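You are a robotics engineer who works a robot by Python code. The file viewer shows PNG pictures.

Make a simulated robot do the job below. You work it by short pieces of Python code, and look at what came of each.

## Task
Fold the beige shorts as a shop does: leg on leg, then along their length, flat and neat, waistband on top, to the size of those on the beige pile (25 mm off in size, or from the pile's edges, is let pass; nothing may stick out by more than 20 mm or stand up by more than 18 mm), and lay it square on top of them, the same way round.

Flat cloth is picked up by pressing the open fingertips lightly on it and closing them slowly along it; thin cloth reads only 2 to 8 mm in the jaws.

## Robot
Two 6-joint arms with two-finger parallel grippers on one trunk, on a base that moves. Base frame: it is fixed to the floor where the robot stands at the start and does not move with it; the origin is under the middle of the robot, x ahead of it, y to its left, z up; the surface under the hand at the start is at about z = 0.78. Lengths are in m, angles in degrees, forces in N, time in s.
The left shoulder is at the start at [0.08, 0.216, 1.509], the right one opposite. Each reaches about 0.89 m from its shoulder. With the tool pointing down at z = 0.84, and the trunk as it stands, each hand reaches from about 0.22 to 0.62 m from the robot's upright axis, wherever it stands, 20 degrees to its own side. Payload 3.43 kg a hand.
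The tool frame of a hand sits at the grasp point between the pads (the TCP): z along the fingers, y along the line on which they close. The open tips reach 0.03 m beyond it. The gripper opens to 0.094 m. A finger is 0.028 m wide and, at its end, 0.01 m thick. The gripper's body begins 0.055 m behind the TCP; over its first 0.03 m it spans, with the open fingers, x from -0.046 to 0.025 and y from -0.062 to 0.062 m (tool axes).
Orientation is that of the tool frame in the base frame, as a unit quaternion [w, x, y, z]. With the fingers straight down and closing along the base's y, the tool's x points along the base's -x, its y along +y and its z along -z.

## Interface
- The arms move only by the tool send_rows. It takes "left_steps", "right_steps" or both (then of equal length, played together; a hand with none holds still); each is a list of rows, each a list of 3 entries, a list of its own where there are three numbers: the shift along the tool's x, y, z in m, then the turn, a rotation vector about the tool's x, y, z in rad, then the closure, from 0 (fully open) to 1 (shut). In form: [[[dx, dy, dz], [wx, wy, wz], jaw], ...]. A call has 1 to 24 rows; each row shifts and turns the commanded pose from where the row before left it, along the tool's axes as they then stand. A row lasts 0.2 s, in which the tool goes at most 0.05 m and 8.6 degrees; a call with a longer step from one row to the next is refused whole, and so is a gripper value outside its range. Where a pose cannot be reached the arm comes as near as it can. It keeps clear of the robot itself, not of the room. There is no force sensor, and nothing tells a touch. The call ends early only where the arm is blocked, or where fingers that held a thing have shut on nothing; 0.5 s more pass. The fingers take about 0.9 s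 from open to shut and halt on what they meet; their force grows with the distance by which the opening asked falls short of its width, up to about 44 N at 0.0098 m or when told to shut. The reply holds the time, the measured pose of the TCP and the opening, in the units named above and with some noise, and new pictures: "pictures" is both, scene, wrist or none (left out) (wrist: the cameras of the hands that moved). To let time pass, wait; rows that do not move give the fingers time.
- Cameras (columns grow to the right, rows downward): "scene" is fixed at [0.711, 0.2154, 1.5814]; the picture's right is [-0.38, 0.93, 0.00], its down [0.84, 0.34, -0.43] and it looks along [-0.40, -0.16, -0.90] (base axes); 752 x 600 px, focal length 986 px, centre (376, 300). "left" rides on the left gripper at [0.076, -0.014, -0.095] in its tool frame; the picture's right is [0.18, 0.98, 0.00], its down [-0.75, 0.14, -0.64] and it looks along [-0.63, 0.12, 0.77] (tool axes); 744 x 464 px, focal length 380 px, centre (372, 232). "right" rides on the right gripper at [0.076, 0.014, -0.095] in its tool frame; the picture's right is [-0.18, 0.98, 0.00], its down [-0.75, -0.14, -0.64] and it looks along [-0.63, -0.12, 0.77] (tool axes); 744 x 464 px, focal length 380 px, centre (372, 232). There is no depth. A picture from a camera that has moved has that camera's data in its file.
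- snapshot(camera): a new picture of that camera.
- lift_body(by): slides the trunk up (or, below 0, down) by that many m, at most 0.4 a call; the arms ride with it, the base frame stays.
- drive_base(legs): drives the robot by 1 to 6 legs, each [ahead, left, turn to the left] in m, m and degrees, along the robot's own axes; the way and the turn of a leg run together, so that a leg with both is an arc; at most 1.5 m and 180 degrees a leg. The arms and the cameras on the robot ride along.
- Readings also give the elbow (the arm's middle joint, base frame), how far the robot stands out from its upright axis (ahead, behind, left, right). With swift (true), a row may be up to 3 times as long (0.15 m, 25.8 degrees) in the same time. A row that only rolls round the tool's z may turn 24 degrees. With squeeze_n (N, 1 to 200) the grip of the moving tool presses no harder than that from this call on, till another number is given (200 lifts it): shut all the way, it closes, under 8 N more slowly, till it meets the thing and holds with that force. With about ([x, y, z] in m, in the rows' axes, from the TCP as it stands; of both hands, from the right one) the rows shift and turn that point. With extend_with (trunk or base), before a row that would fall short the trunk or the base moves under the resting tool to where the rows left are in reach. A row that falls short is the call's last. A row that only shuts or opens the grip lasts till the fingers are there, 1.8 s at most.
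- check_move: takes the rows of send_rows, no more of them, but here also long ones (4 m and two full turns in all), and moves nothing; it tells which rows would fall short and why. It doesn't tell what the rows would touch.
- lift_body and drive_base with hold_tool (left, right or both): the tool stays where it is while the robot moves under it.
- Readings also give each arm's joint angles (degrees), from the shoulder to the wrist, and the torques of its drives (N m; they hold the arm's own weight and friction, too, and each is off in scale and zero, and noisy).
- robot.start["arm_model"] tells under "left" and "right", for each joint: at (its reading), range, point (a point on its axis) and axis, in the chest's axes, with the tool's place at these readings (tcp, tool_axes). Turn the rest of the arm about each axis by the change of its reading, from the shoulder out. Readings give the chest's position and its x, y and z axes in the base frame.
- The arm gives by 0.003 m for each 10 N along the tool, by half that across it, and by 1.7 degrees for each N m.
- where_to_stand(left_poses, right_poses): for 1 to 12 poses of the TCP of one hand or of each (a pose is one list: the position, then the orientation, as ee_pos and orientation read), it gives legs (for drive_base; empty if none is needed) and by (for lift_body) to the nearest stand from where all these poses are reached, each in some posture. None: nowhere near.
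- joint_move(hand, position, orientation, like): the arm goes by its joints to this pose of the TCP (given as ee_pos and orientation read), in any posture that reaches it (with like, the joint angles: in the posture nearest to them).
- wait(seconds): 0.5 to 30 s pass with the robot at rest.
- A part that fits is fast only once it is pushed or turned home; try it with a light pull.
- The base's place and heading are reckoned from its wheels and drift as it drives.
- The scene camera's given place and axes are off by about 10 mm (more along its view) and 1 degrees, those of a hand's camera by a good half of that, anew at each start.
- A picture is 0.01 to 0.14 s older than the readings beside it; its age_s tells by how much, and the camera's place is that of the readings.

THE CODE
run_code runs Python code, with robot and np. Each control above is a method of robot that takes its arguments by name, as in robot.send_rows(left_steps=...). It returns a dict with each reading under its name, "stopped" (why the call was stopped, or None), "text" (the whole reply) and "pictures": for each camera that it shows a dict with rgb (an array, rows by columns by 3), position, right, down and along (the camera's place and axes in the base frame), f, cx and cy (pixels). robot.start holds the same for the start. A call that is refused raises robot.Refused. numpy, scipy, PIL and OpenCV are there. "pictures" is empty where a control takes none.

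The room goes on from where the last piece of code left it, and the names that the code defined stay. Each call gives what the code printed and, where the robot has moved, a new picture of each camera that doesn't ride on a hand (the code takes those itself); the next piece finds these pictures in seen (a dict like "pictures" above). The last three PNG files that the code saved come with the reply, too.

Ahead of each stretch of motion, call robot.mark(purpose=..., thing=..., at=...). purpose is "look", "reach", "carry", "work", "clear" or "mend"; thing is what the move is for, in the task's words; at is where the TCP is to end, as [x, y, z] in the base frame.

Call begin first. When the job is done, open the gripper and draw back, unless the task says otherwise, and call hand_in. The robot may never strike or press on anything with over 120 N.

Request:
begin()

```text
The code runs in /workdir/runs/start0.
time: 0.0
left_ee_pos: [0.5116, 0.3824, 1.078]
left_orientation: [0.002, 0.001, 1.0, 0.001]
left_width: 0.094
left_joint angles: [21.1, 20.0, 0.0, 95.4, 0.0, -115.1, -21.2]
left_joint torques: [-0.2, 15.21, -1.25, 6.45, -0.33, -0.01, -0.04]
left_elbow: [0.228, 0.273, 1.181]
right_ee_pos: [0.5313, -0.0306, 1.0271]
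right_orientation: [0.0, 0.0, 1.0, 0.0]
right_width: 0.094
right_joint angles: [-22.3, 22.1, 0.0, 82.7, 0.0, -104.8, 22.3]
right_joint torques: [0.39, 15.45, -0.03, 6.11, 0.12, -0.11, 0.07]
right_elbow: [0.238, -0.151, 1.187]
trunk travel left (down, up): [-0.84, 0.0]
robot x, y, heading: [-0.0015, 0.0025, -0.1]
stands out: [0.58, 0.33, 0.44, 0.31]
chest position: [0.0004, 0.0001, 1.5084]
chest axes: [[1.0, 0.0, -0.0002], [0.0, 1.0, -0.0001], [0.0002, 0.0001, 1.0]]
at 0 s; pictures: scene
```

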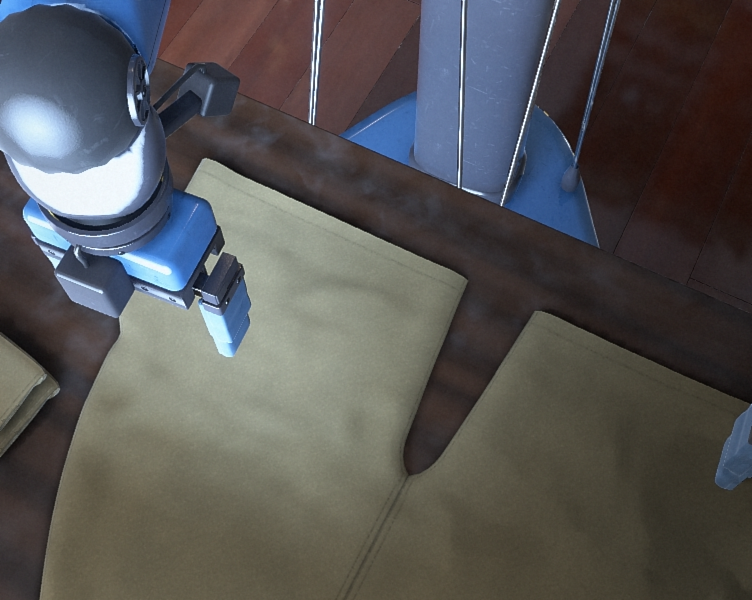

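```python
from PIL import Image
import json
print({k:(v if k not in('pictures','text') else None) for k,v in robot.start.items()})
P={}
for c in ['left','right','scene']:
    r=robot.snapshot(camera=c)
    p=r['pictures'][c]; P[c]=p
    Image.fromarray(p['rgb']).save(f'{c}0.png')
    print(c,{k:v for k,v in p.items() if k!='rgb'})
```

```text
{'stopped': None, 'text': None, 'time': 0.0, 'left_ee_pos': [0.5116, 0.3824, 1.078], 'left_orientation': [0.002, 0.001, 1.0, 0.001], 'left_width': 0.094, 'left_joint angles': [21.1, 20.0, 0.0, 95.4, 0.0, -115.1, -21.2], 'left_joint torques': [-0.2, 15.21, -1.25, 6.45, -0.33, -0.01, -0.04], 'left_elbow': [0.228, 0.273, 1.181], 'right_ee_pos': [0.5313, -0.0306, 1.0271], 'right_orientation': [0.0, 0.0, 1.0, 0.0], 'right_width': 0.094, 'right_joint angles': [-22.3, 22.1, 0.0, 82.7, 0.0, -104.8, 22.3], 'right_joint torques': [0.39, 15.45, -0.03, 6.11, 0.12, -0.11, 0.07], 'right_elbow': [0.238, -0.151, 1.187], 'trunk travel left (down, up)': [-0.84, 0.0], 'robot x, y, heading': [-0.0015, 0.0025, -0.1], 'stands out': [0.58, 0.33, 0.44, 0.31], 'chest position': [0.0004, 0.0001, 1.5084], 'chest axes': [[1.0, 0.0, -0.0002], [0.0, 1.0, -0.0001], [0.0002, 0.0001, 1.0]], 'pictures': None, 'arm_model': {'left': {'at': [21.13, 20.01, 0.0, 95.35, 0.0, -115.13, -21.21], 'range': [[-107.0, 107.0], [-66.0, 124.0], [0.0, 0.0], [2.0, 147.0], [-164.0, 164.0], [-115.0, 115.0], [-172.0, 172.0]], 'point': [[0.0796, 0.2155, 0.1021], [0.0796, 0.2155, 0.0002], [0.1144, 0.2289, -0.1019], [0.2278, 0.2728, -0.3276], [0.3283, 0.3116, -0.3175], [0.5103, 0.382, -0.2249], [0.5105, 0.3821, -0.2949]], 'axis': [[-0.0002, -0.0001, 1.0], [0.3605, -0.9327, 0.0], [0.0, 0.0, 0.0], [0.3605, -0.9327, 0.0], [-0.8427, -0.3258, -0.4286], [0.3605, -0.9327, 0.0], [-0.0041, -0.0015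, 1.0]], 'slides': [False, False, False, False, False, False, False], 'tcp': [0.5111, 0.3823, -0.4299], 'tool_axes': [[-1.0, 0.0014, -0.0041], [0.0014, 1.0, 0.0015], [0.0041, 0.0015, -1.0]]}, 'right': {'at': [-22.29, 22.13, 0.0, 82.72, 0.0, -104.81, 22.29], 'range': [[-107.0, 107.0], [-66.0, 124.0], [0.0, 0.0], [2.0, 147.0], [-164.0, 164.0], [-115.0, 115.0], [-172.0, 172.0]], 'point': [[0.0796, -0.2158, 0.1021], [0.0796, -0.2157, 0.0002], [0.1176, -0.2002, -0.1005], [0.2378, -0.1509, -0.3215], [0.3374, -0.1101, -0.3312], [0.5305, -0.0309, -0.2758], [0.5306, -0.0308, -0.3458]], 'axis': [[0.0002, 0.0001, -1.0], [0.3794, -0.9252, 0.0], [0.0, 0.0, 0.0], [0.3794, -0.9252, 0.0], [0.8943, 0.3667, 0.2566], [0.3794, -0.9252, 0.0], [0.001, 0.0004, -1.0]], 'slides': [False, False, False, False, False, False, False], 'tcp': [0.5307, -0.0308, -0.4808], 'tool_axes': [[-1.0, 0.0, -0.001], [0.0, 1.0, 0.0004], [0.001, 0.0004, -1.0]]}}}
left {'position': array([0.435 , 0.3683, 1.1731]), 'right': array([-1.853e-01,  9.827e-01,  5.000e-04]), 'down': array([0.7512, 0.1413, 0.6448]), 'along': array([ 0.6336,  0.1199, -0.7644]), 'f': 380.2, 'cx': 372.0, 'cy': 232.0, 'age_s': 0.048}
right {'position': array([ 0.4546, -0.0157,  1.1221]), 'right': array([1.818e-01, 9.833e-01, 1.000e-04]), 'down': array([ 0.7535, -0.1393,  0.6426]), 'along': array([ 0.6318, -0.1167, -0.7663]), 'f': 380.2, 'cx': 372.0, 'cy': 232.0, 'age_s': 0.041}
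scene {'position': array([0.711 , 0.2154, 1.5814]), 'right': array([-0.375,  0.927,  0.   ]), 'down': array([ 0.837 ,  0.3385, -0.43  ]), 'along': array([-0.3986, -0.1612, -0.9028]), 'f': 986.2, 'cx': 376.0, 'cy': 300.0, 'age_s': 0.055}
at 0 s; pictures: left0.png, right0.png, scene0.png
```

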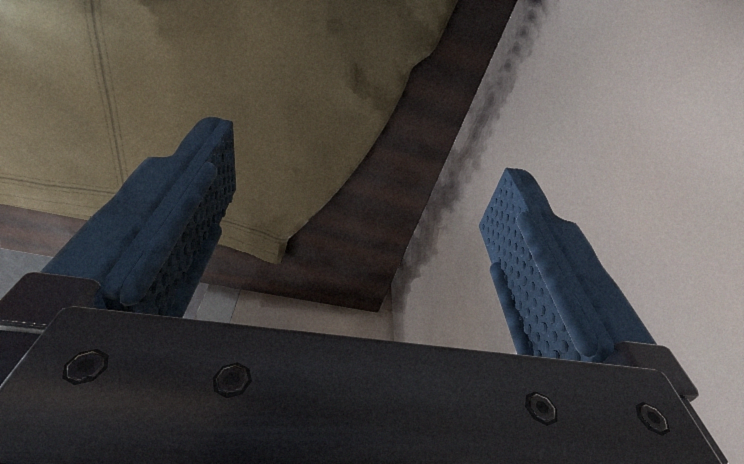

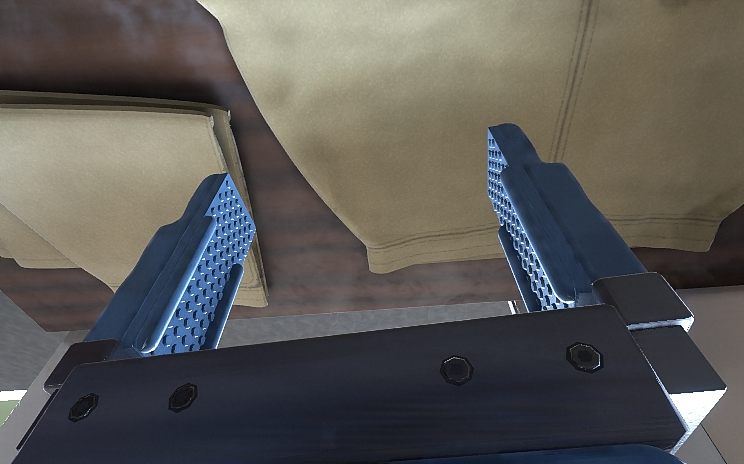

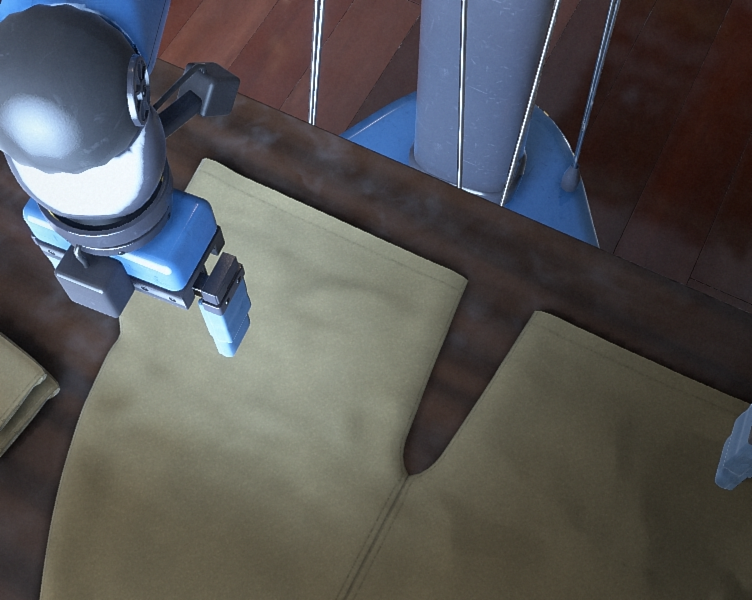

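```python
import cv2
def proj(p,X):
    X=np.asarray(X,float); d=X-np.array(p['position'])
    z=d@np.array(p['along'])
    return np.stack([p['cx']+p['f']*(d@np.array(p['right']))/z, p['cy']+p['f']*(d@np.array(p['down']))/z],-1), z
def ray(p,u,v):
    return np.array(p['along'])+np.array(p['right'])*(u-p['cx'])/p['f']+np.array(p['down'])*(v-p['cy'])/p['f']
def back(p,u,v,z=0.78):
    d=ray(p,u,v); o=np.array(p['position']); return o+d*(z-o[2])/d[2]
def ortho(p,z=0.78,xr=(0.15,1.0),yr=(-0.7,0.7),s=1000,grid=True,gain=1.0):
    # image up = +x, image left = +y
    xs=xr[1]-np.arange(int((xr[1]-xr[0])*s))/s; ys=yr[1]-np.arange(int((yr[1]-yr[0])*s))/s
    X=np.stack([*np.meshgrid(xs,ys,indexing='ij'),np.full((len(xs),len(ys)),z)],-1)
    uv,d=proj(p,X); uv[d<=0.01]=-10
    im=cv2.remap(p['rgb'],uv[...,0].astype('f4'),uv[...,1].astype('f4'),cv2.INTER_CUBIC)
    im=np.clip(im.astype(float)*gain,0,255).astype('u1')
    if grid:
        ov=im.copy()
        for x in np.arange(np.ceil(xr[0]*20)/20,xr[1],0.05):
            r=int(round((xr[1]-x)*s)); cv2.line(ov,(0,r),(im.shape[1],r),(0,255,255),1); cv2.putText(im,f'{x:.2f}',(2,r-2),0,0.4,(255,255,0),1);cv2.putText(ov,f'{x:.2f}',(2,r-2),0,0.4,(255,255,0),1)
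        for y in np.arange(np.ceil(yr[0]*20)/20,yr[1],0.05):
            c=int(round((yr[1]-y)*s)); cv2.line(ov,(c,0),(c,im.shape[0]),(0,255,255),1); cv2.putText(im,f'{y:.2f}',(c+2,12),0,0.4,(255,255,0),1);cv2.putText(ov,f'{y:.2f}',(c+2,12),0,0.4,(255,255,0),1)
        im=cv2.addWeighted(im,0.75,ov,0.25,0)
    return im
def save(im,n): Image.fromarray(im).save(n)
for c in P: save(ortho(P[c],gain=1.5 if c=='left' else 1.1),f'o_{c}.png')
```

```text
at 0 s; pictures: o_left.png, o_right.png, o_scene.png
```

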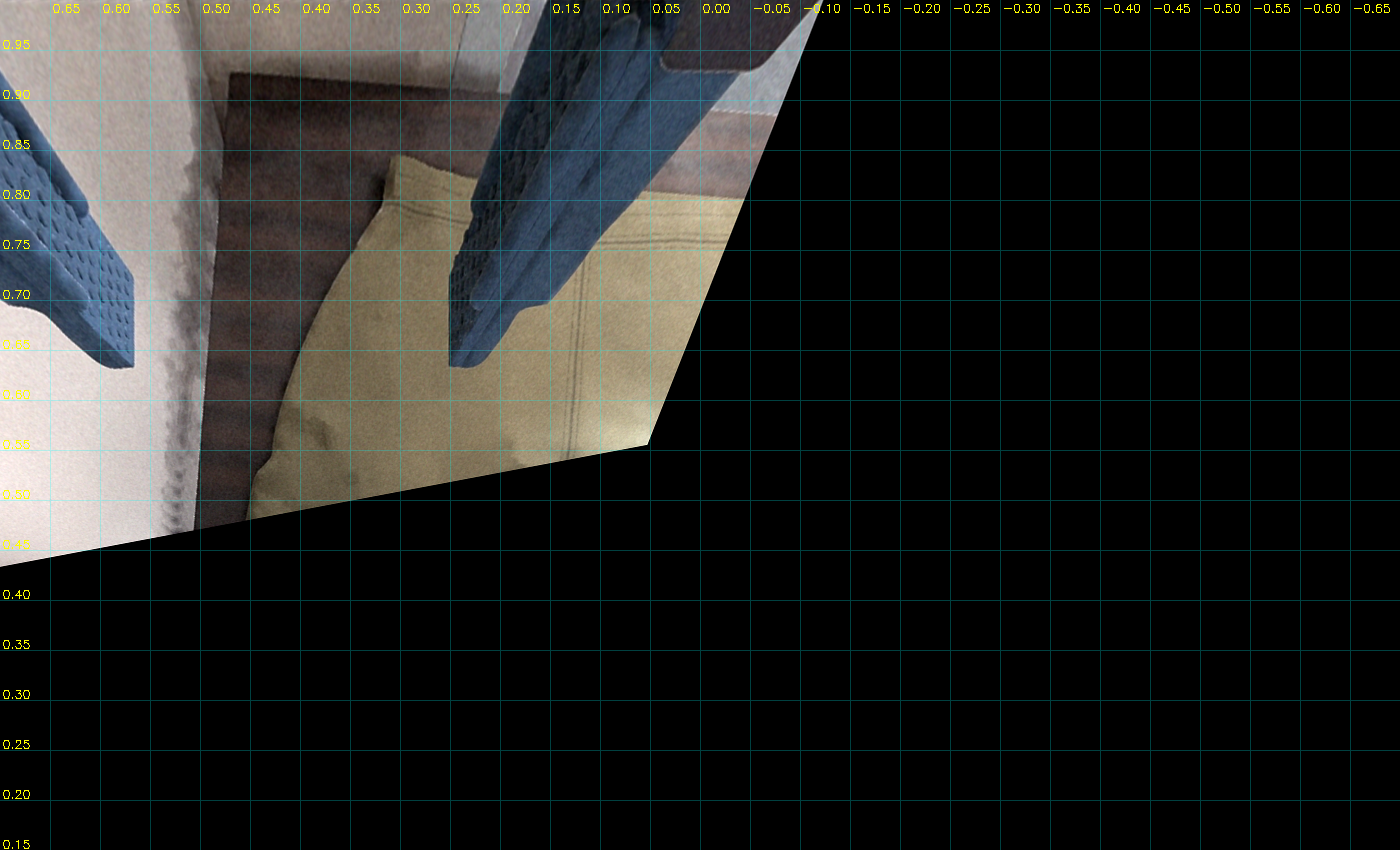

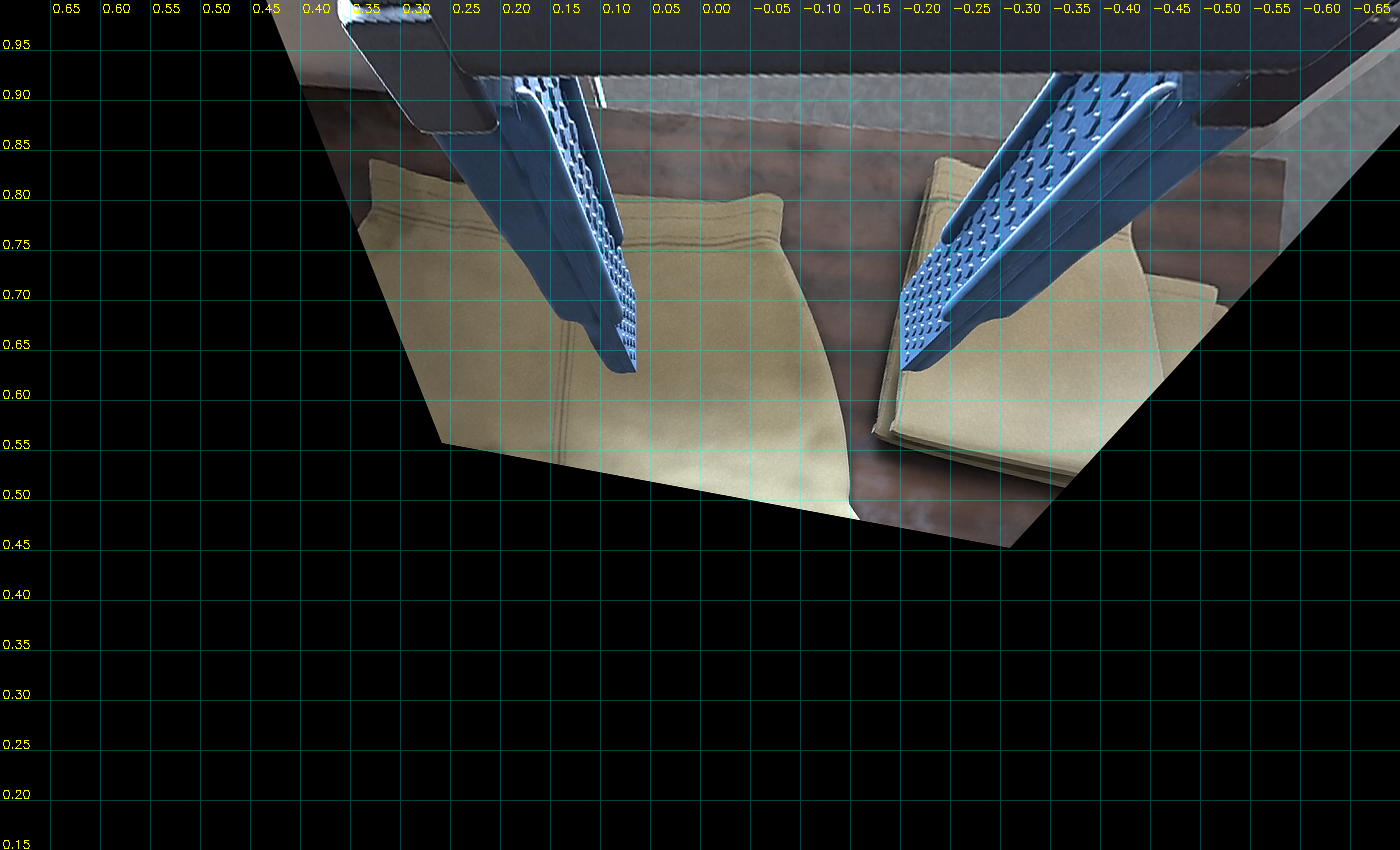

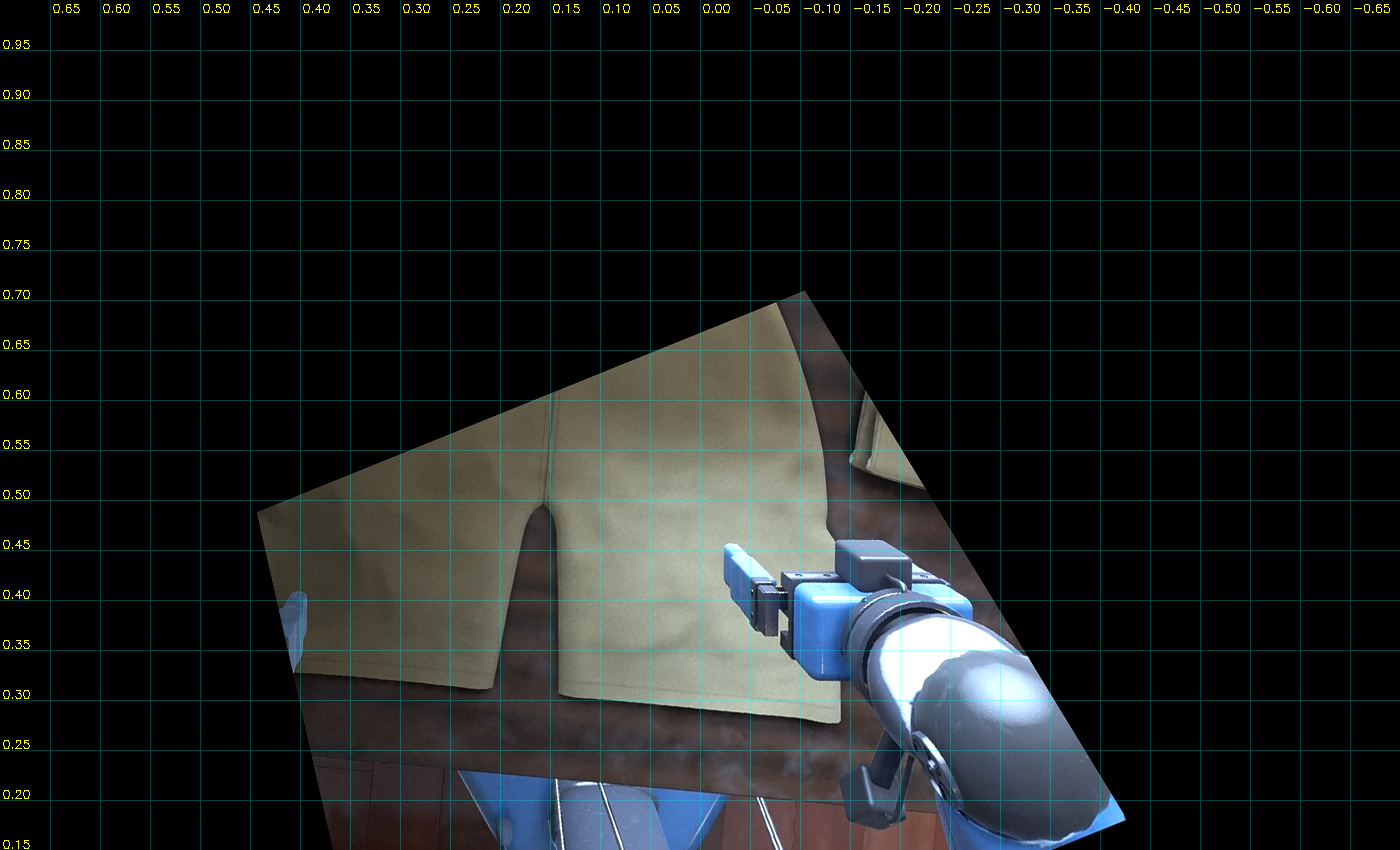

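```python
def zoom(p,box,k=3,gain=1.0):
    im=p['rgb'][box[1]:box[3],box[0]:box[2]]
    im=cv2.resize(im,None,fx=k,fy=k,interpolation=cv2.INTER_CUBIC)
    return np.clip(im.astype(float)*gain,0,255).astype('u1')
def avg(c,n=6):
    ps=[robot.snapshot(camera=c)['pictures'][c] for i in range(n)]
    p=dict(ps[0]); p['rgb']=np.mean([q['rgb'].astype(float) for q in ps],0).round().astype('u1')
    for k in ['position','right','down','along']: p[k]=np.mean([q[k] for q in ps],0)
    return p
P0={c:avg(c) for c in P}
save(zoom(P0['right'],(0,60,320,340),4,1.2),'z1.png')
save(zoom(P0['scene'],(0,300,130,490),6,1.5),'z2.png')
save(zoom(P0['left'],(0,100,420,330),3,2.0),'z3.png')
print(robot.snapshot(camera='scene')['text'])
```

```text
taken
at 0 s; pictures: z1.png, z2.png, z3.png
```

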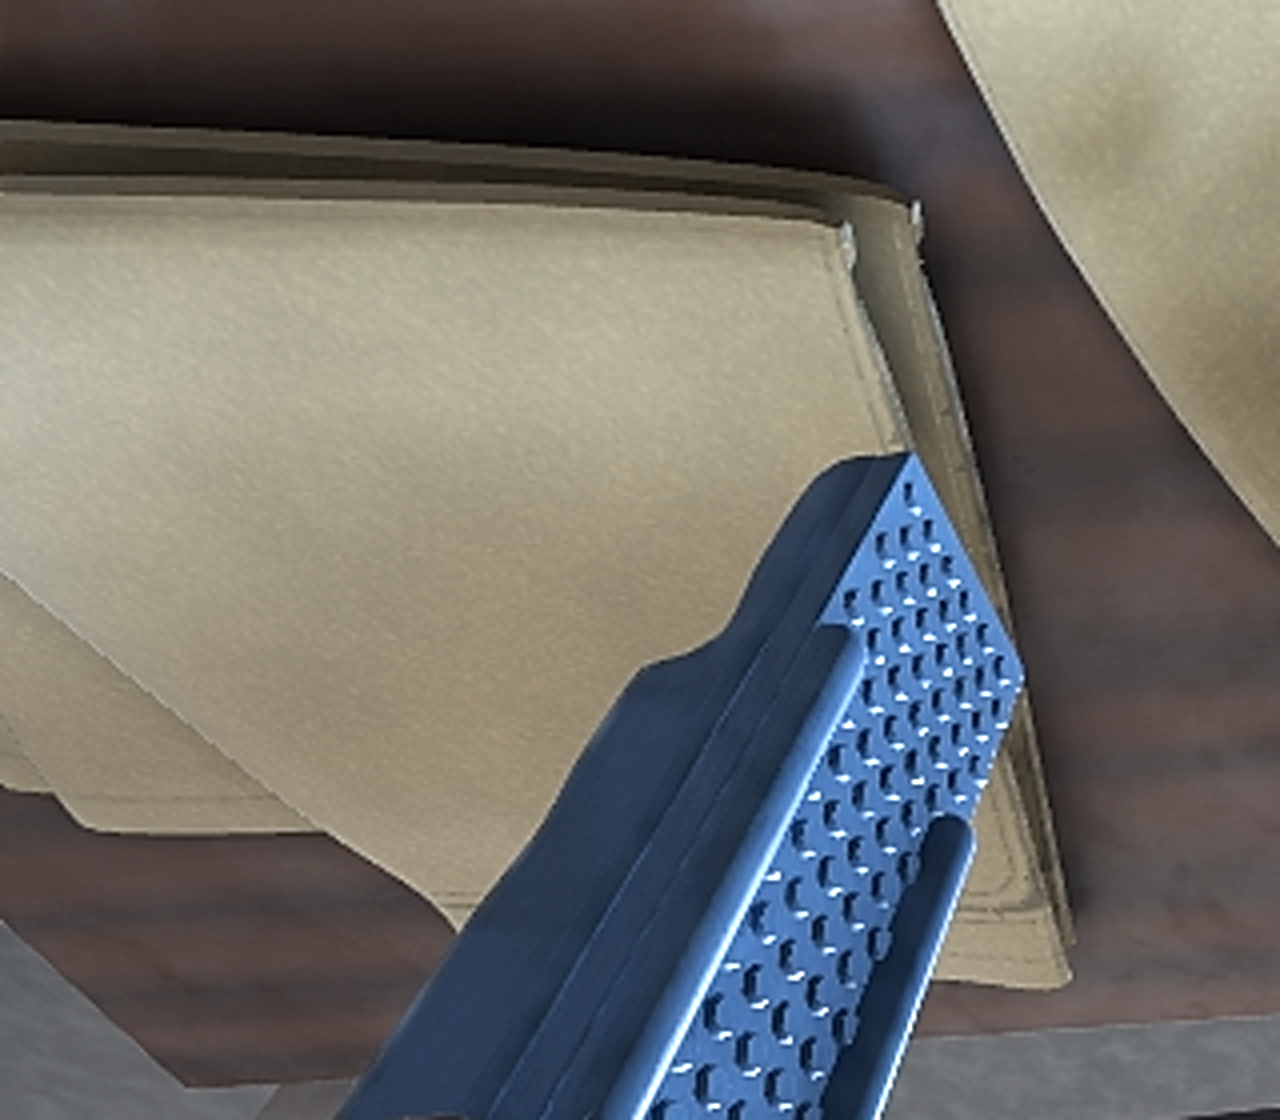

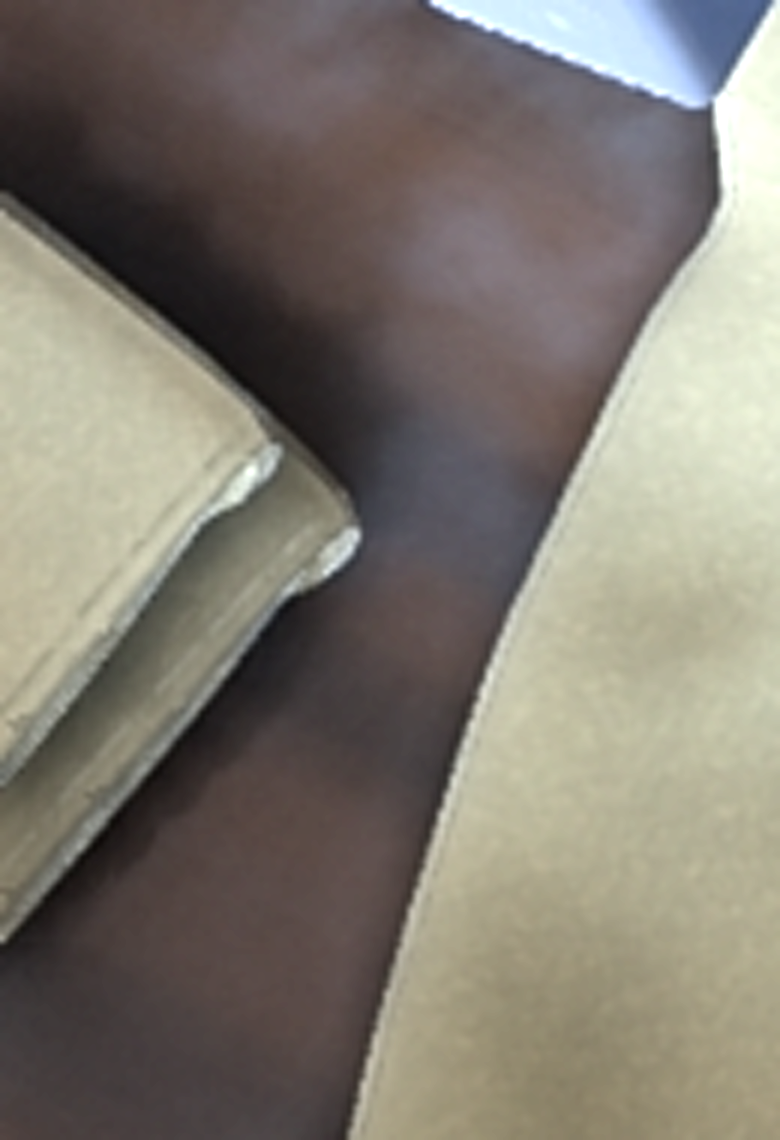

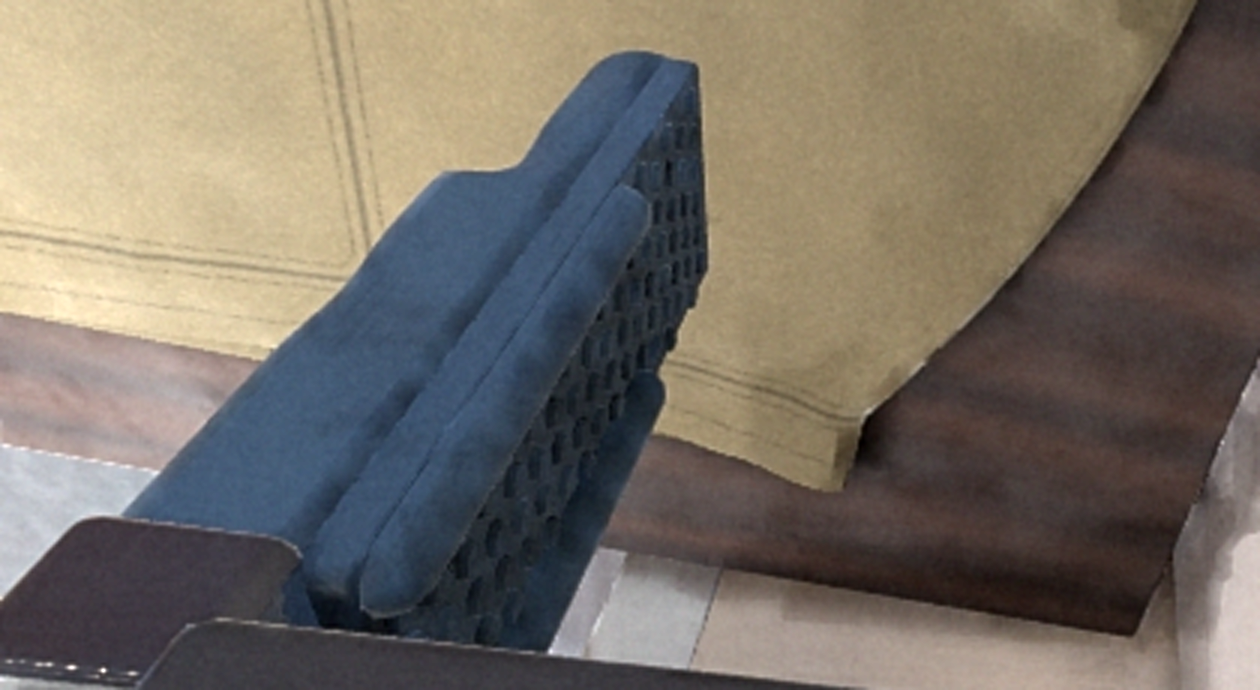

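```python
from scipy.spatial.transform import Rotation as Rot
def q2R(q): return Rot.from_quat([q[1],q[2],q[3],q[0]]).as_matrix()
def R2q(R):
    q=Rot.from_matrix(R).as_quat(); return [float(q[3]),float(q[0]),float(q[1]),float(q[2])]
S0=robot.start
for h in ['left','right']:
    R=q2R(S0[h+'_orientation']); t=np.array(S0[h+'_ee_pos']); p=P0[h]
    print(h,R.T@(p['position']-t),R.T@p['right'],R.T@p['down'],R.T@p['along'])
    im=zoom(p,(140,90,620,330),3,2.2 if h=='left' else 1.3).copy()
    for sy in(-1,1):
        for sx in(-1,1):
            for z in (0.03,0.0):
                uv,_=proj(p,t+R@np.array([sx*0.014,sy*0.047,z])); print(sx,sy,z,uv.round(1))
                cv2.circle(im,(int((uv[0]-140+.5)*3),int((uv[1]-90+.5)*3)),4,(255,0,0),1)
    save(im,f'z_{h}.png')
p=P0['scene'];im=zoom(p,(0,40,300,380),3,1.2).copy()
R=q2R(S0['right_orientation']); t=np.array(S0['right_ee_pos'])
for X in [[sx*0.014,y,0.03] for sx in(-1,1) for y in(0.047,0.057)]+[[x,y,z] for x in(-0.046,0.025) for y in(-.062,.062) for z in(-.055,-.085)]+[[0.076,0.014,-0.095]]:
    uv,_=proj(p,t+R@np.array(X)); cv2.circle(im,(int((uv[0]+.5)*3),int((uv[1]-40+.5)*3)),4,(255,0,0),1)
save(im,'z_s.png')
```

```text
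left [ 0.07619077 -0.01406226 -0.09543374] [1.87265467e-01 9.82327215e-01 7.19896281e-04] [-0.75348722  0.14409099 -0.64150523] [-0.63029733  0.11963233  0.76716733]
-1 -1 0.03 [246.7 188. ]
-1 -1 0.0 [223.8 238. ]
1 -1 0.03 [245.  121.1]
1 -1 0.0 [218. 165.]
-1 1 0.03 [474.4 223.2]
-1 1 0.0 [491.5 275. ]
1 1 0.03 [501.  165.9]
1 1 0.0 [525.7 214.3]
right [ 0.0767  0.0149 -0.095 ] [-1.818e-01  9.833e-01 -1.000e-04] [-0.7535 -0.1393 -0.6426] [-0.6318 -0.1167  0.7663]
-1 -1 0.03 [266.7 224. ]
-1 -1 0.0 [249.1 276.1]
1 -1 0.03 [240.1 166.8]
1 -1 0.0 [214.8 215.5]
-1 1 0.03 [494.3 190.1]
-1 1 0.0 [516.6 240.5]
1 1 0.03 [496.  123.6]
1 1 0.0 [522.3 168.1]
at 0 s; pictures: z_left.png, z_right.png, z_s.png
```

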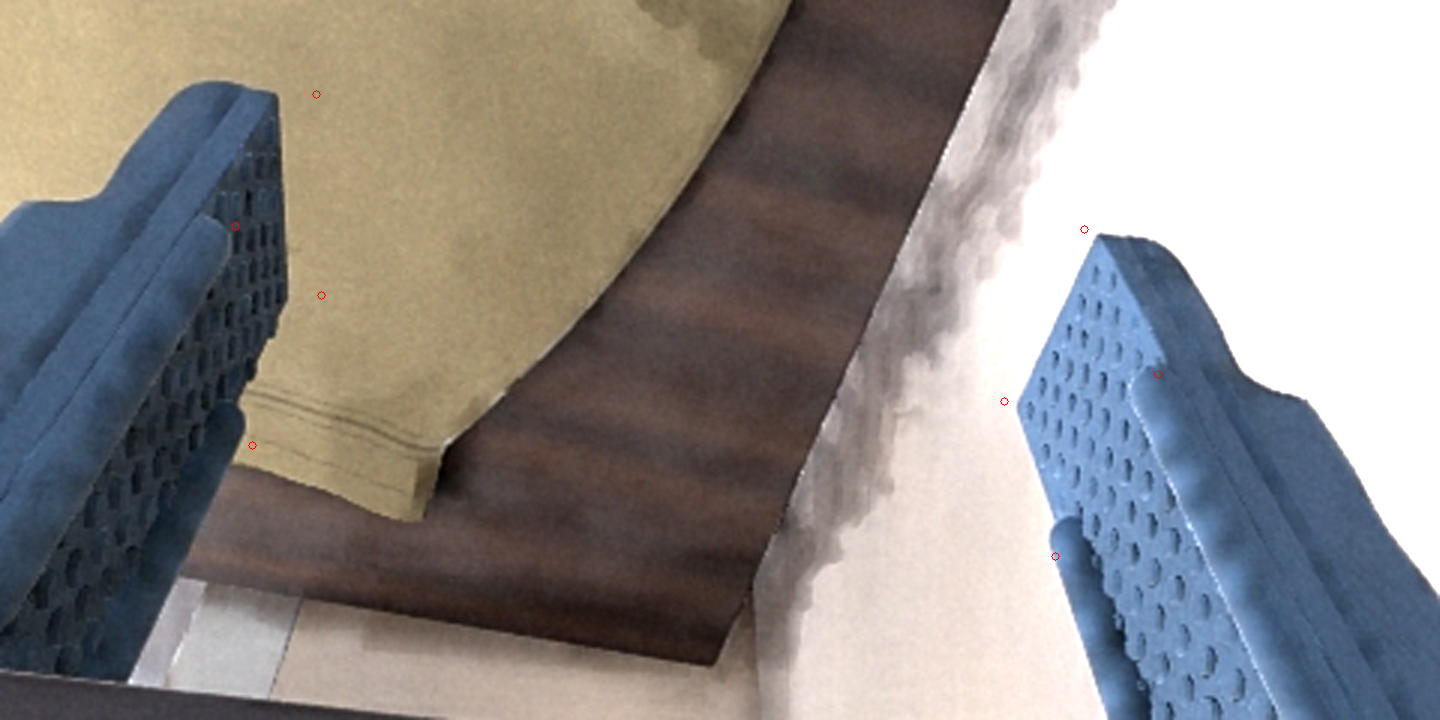

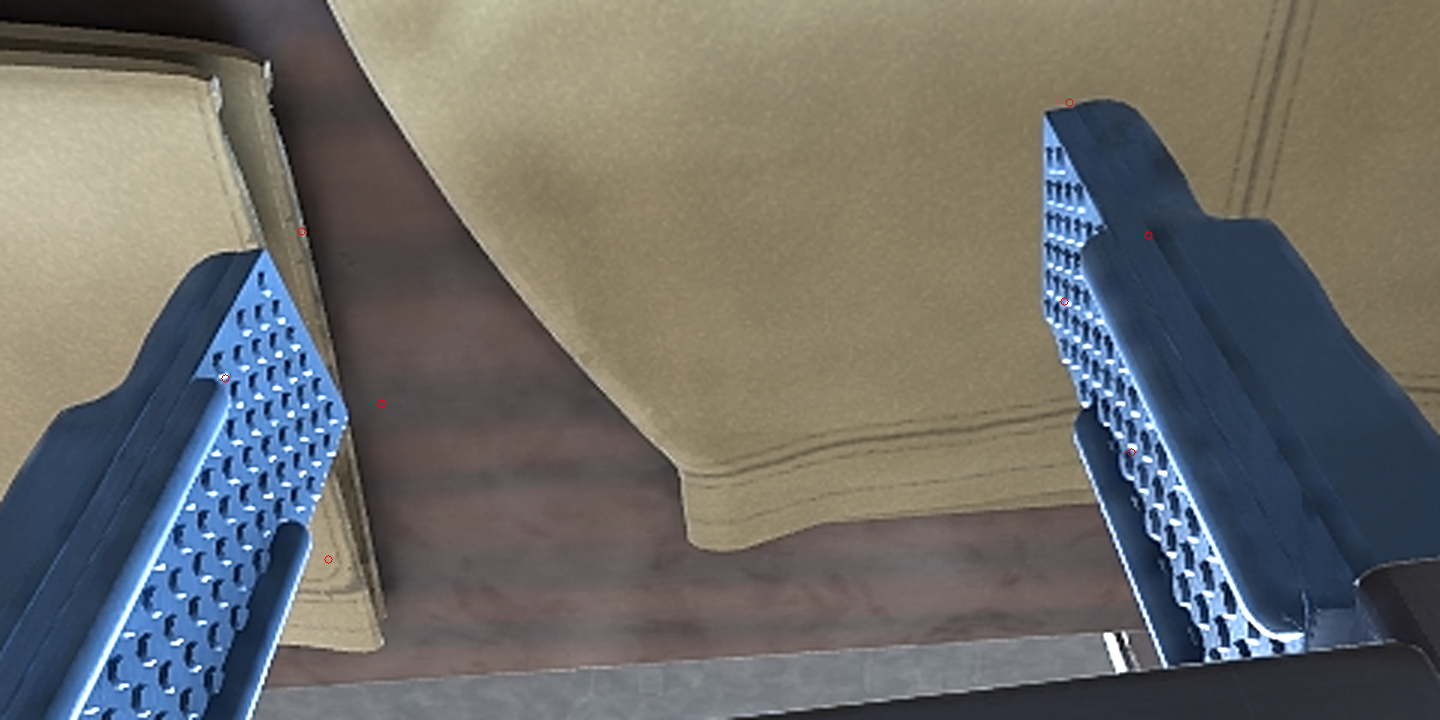

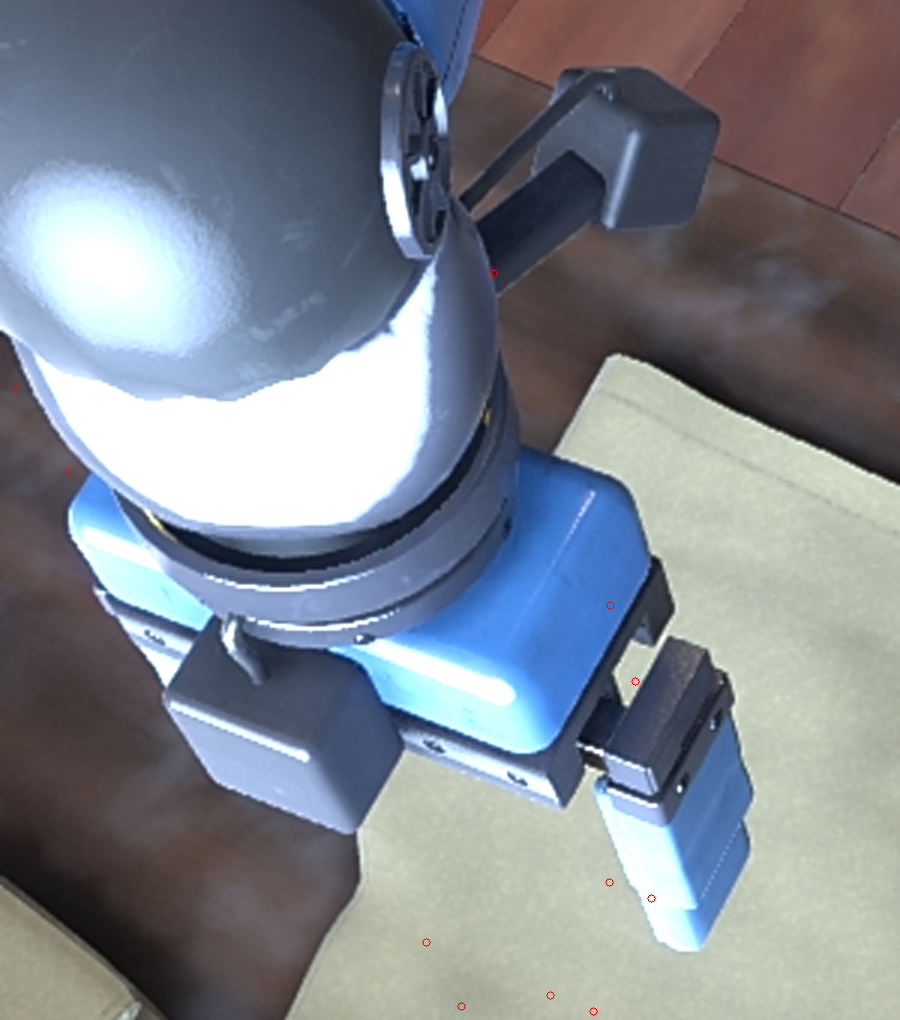

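```python
def zg(p,box,k=4,gain=1.0,step=10):
    im=zoom(p,box,k,gain).copy(); ov=im.copy()
    for u in range((box[0]//step+1)*step,box[2],step):
        c=int((u-box[0]+.5)*k); cv2.line(ov,(c,0),(c,im.shape[0]),(0,255,255),1)
    for v in range((box[1]//step+1)*step,box[3],step):
        r=int((v-box[1]+.5)*k); cv2.line(ov,(0,r),(im.shape[1],r),(0,255,255),1)
    im=cv2.addWeighted(im,0.85,ov,0.15,0)
    for u in range((box[0]//(2*step)+1)*2*step,box[2],2*step): cv2.putText(im,str(u),(int((u-box[0]+.5)*k)-10,12),0,0.4,(255,255,0),1)
    for v in range((box[1]//(2*step)+1)*2*step,box[3],2*step): cv2.putText(im,str(v),(0,int((v-box[1]+.5)*k)+4),0,0.4,(255,255,0),1)
    return im
save(zg(P0['right'],(480,0,744,330),4,1.3),'z1.png')
save(zg(P0['scene'],(560,330,752,600),4,1.8),'z2.png')
save(zg(P0['left'],(0,0,300,330),4,2.0),'z3.png')
```

```text
at 0 s; pictures: z1.png, z2.png, z3.png
```

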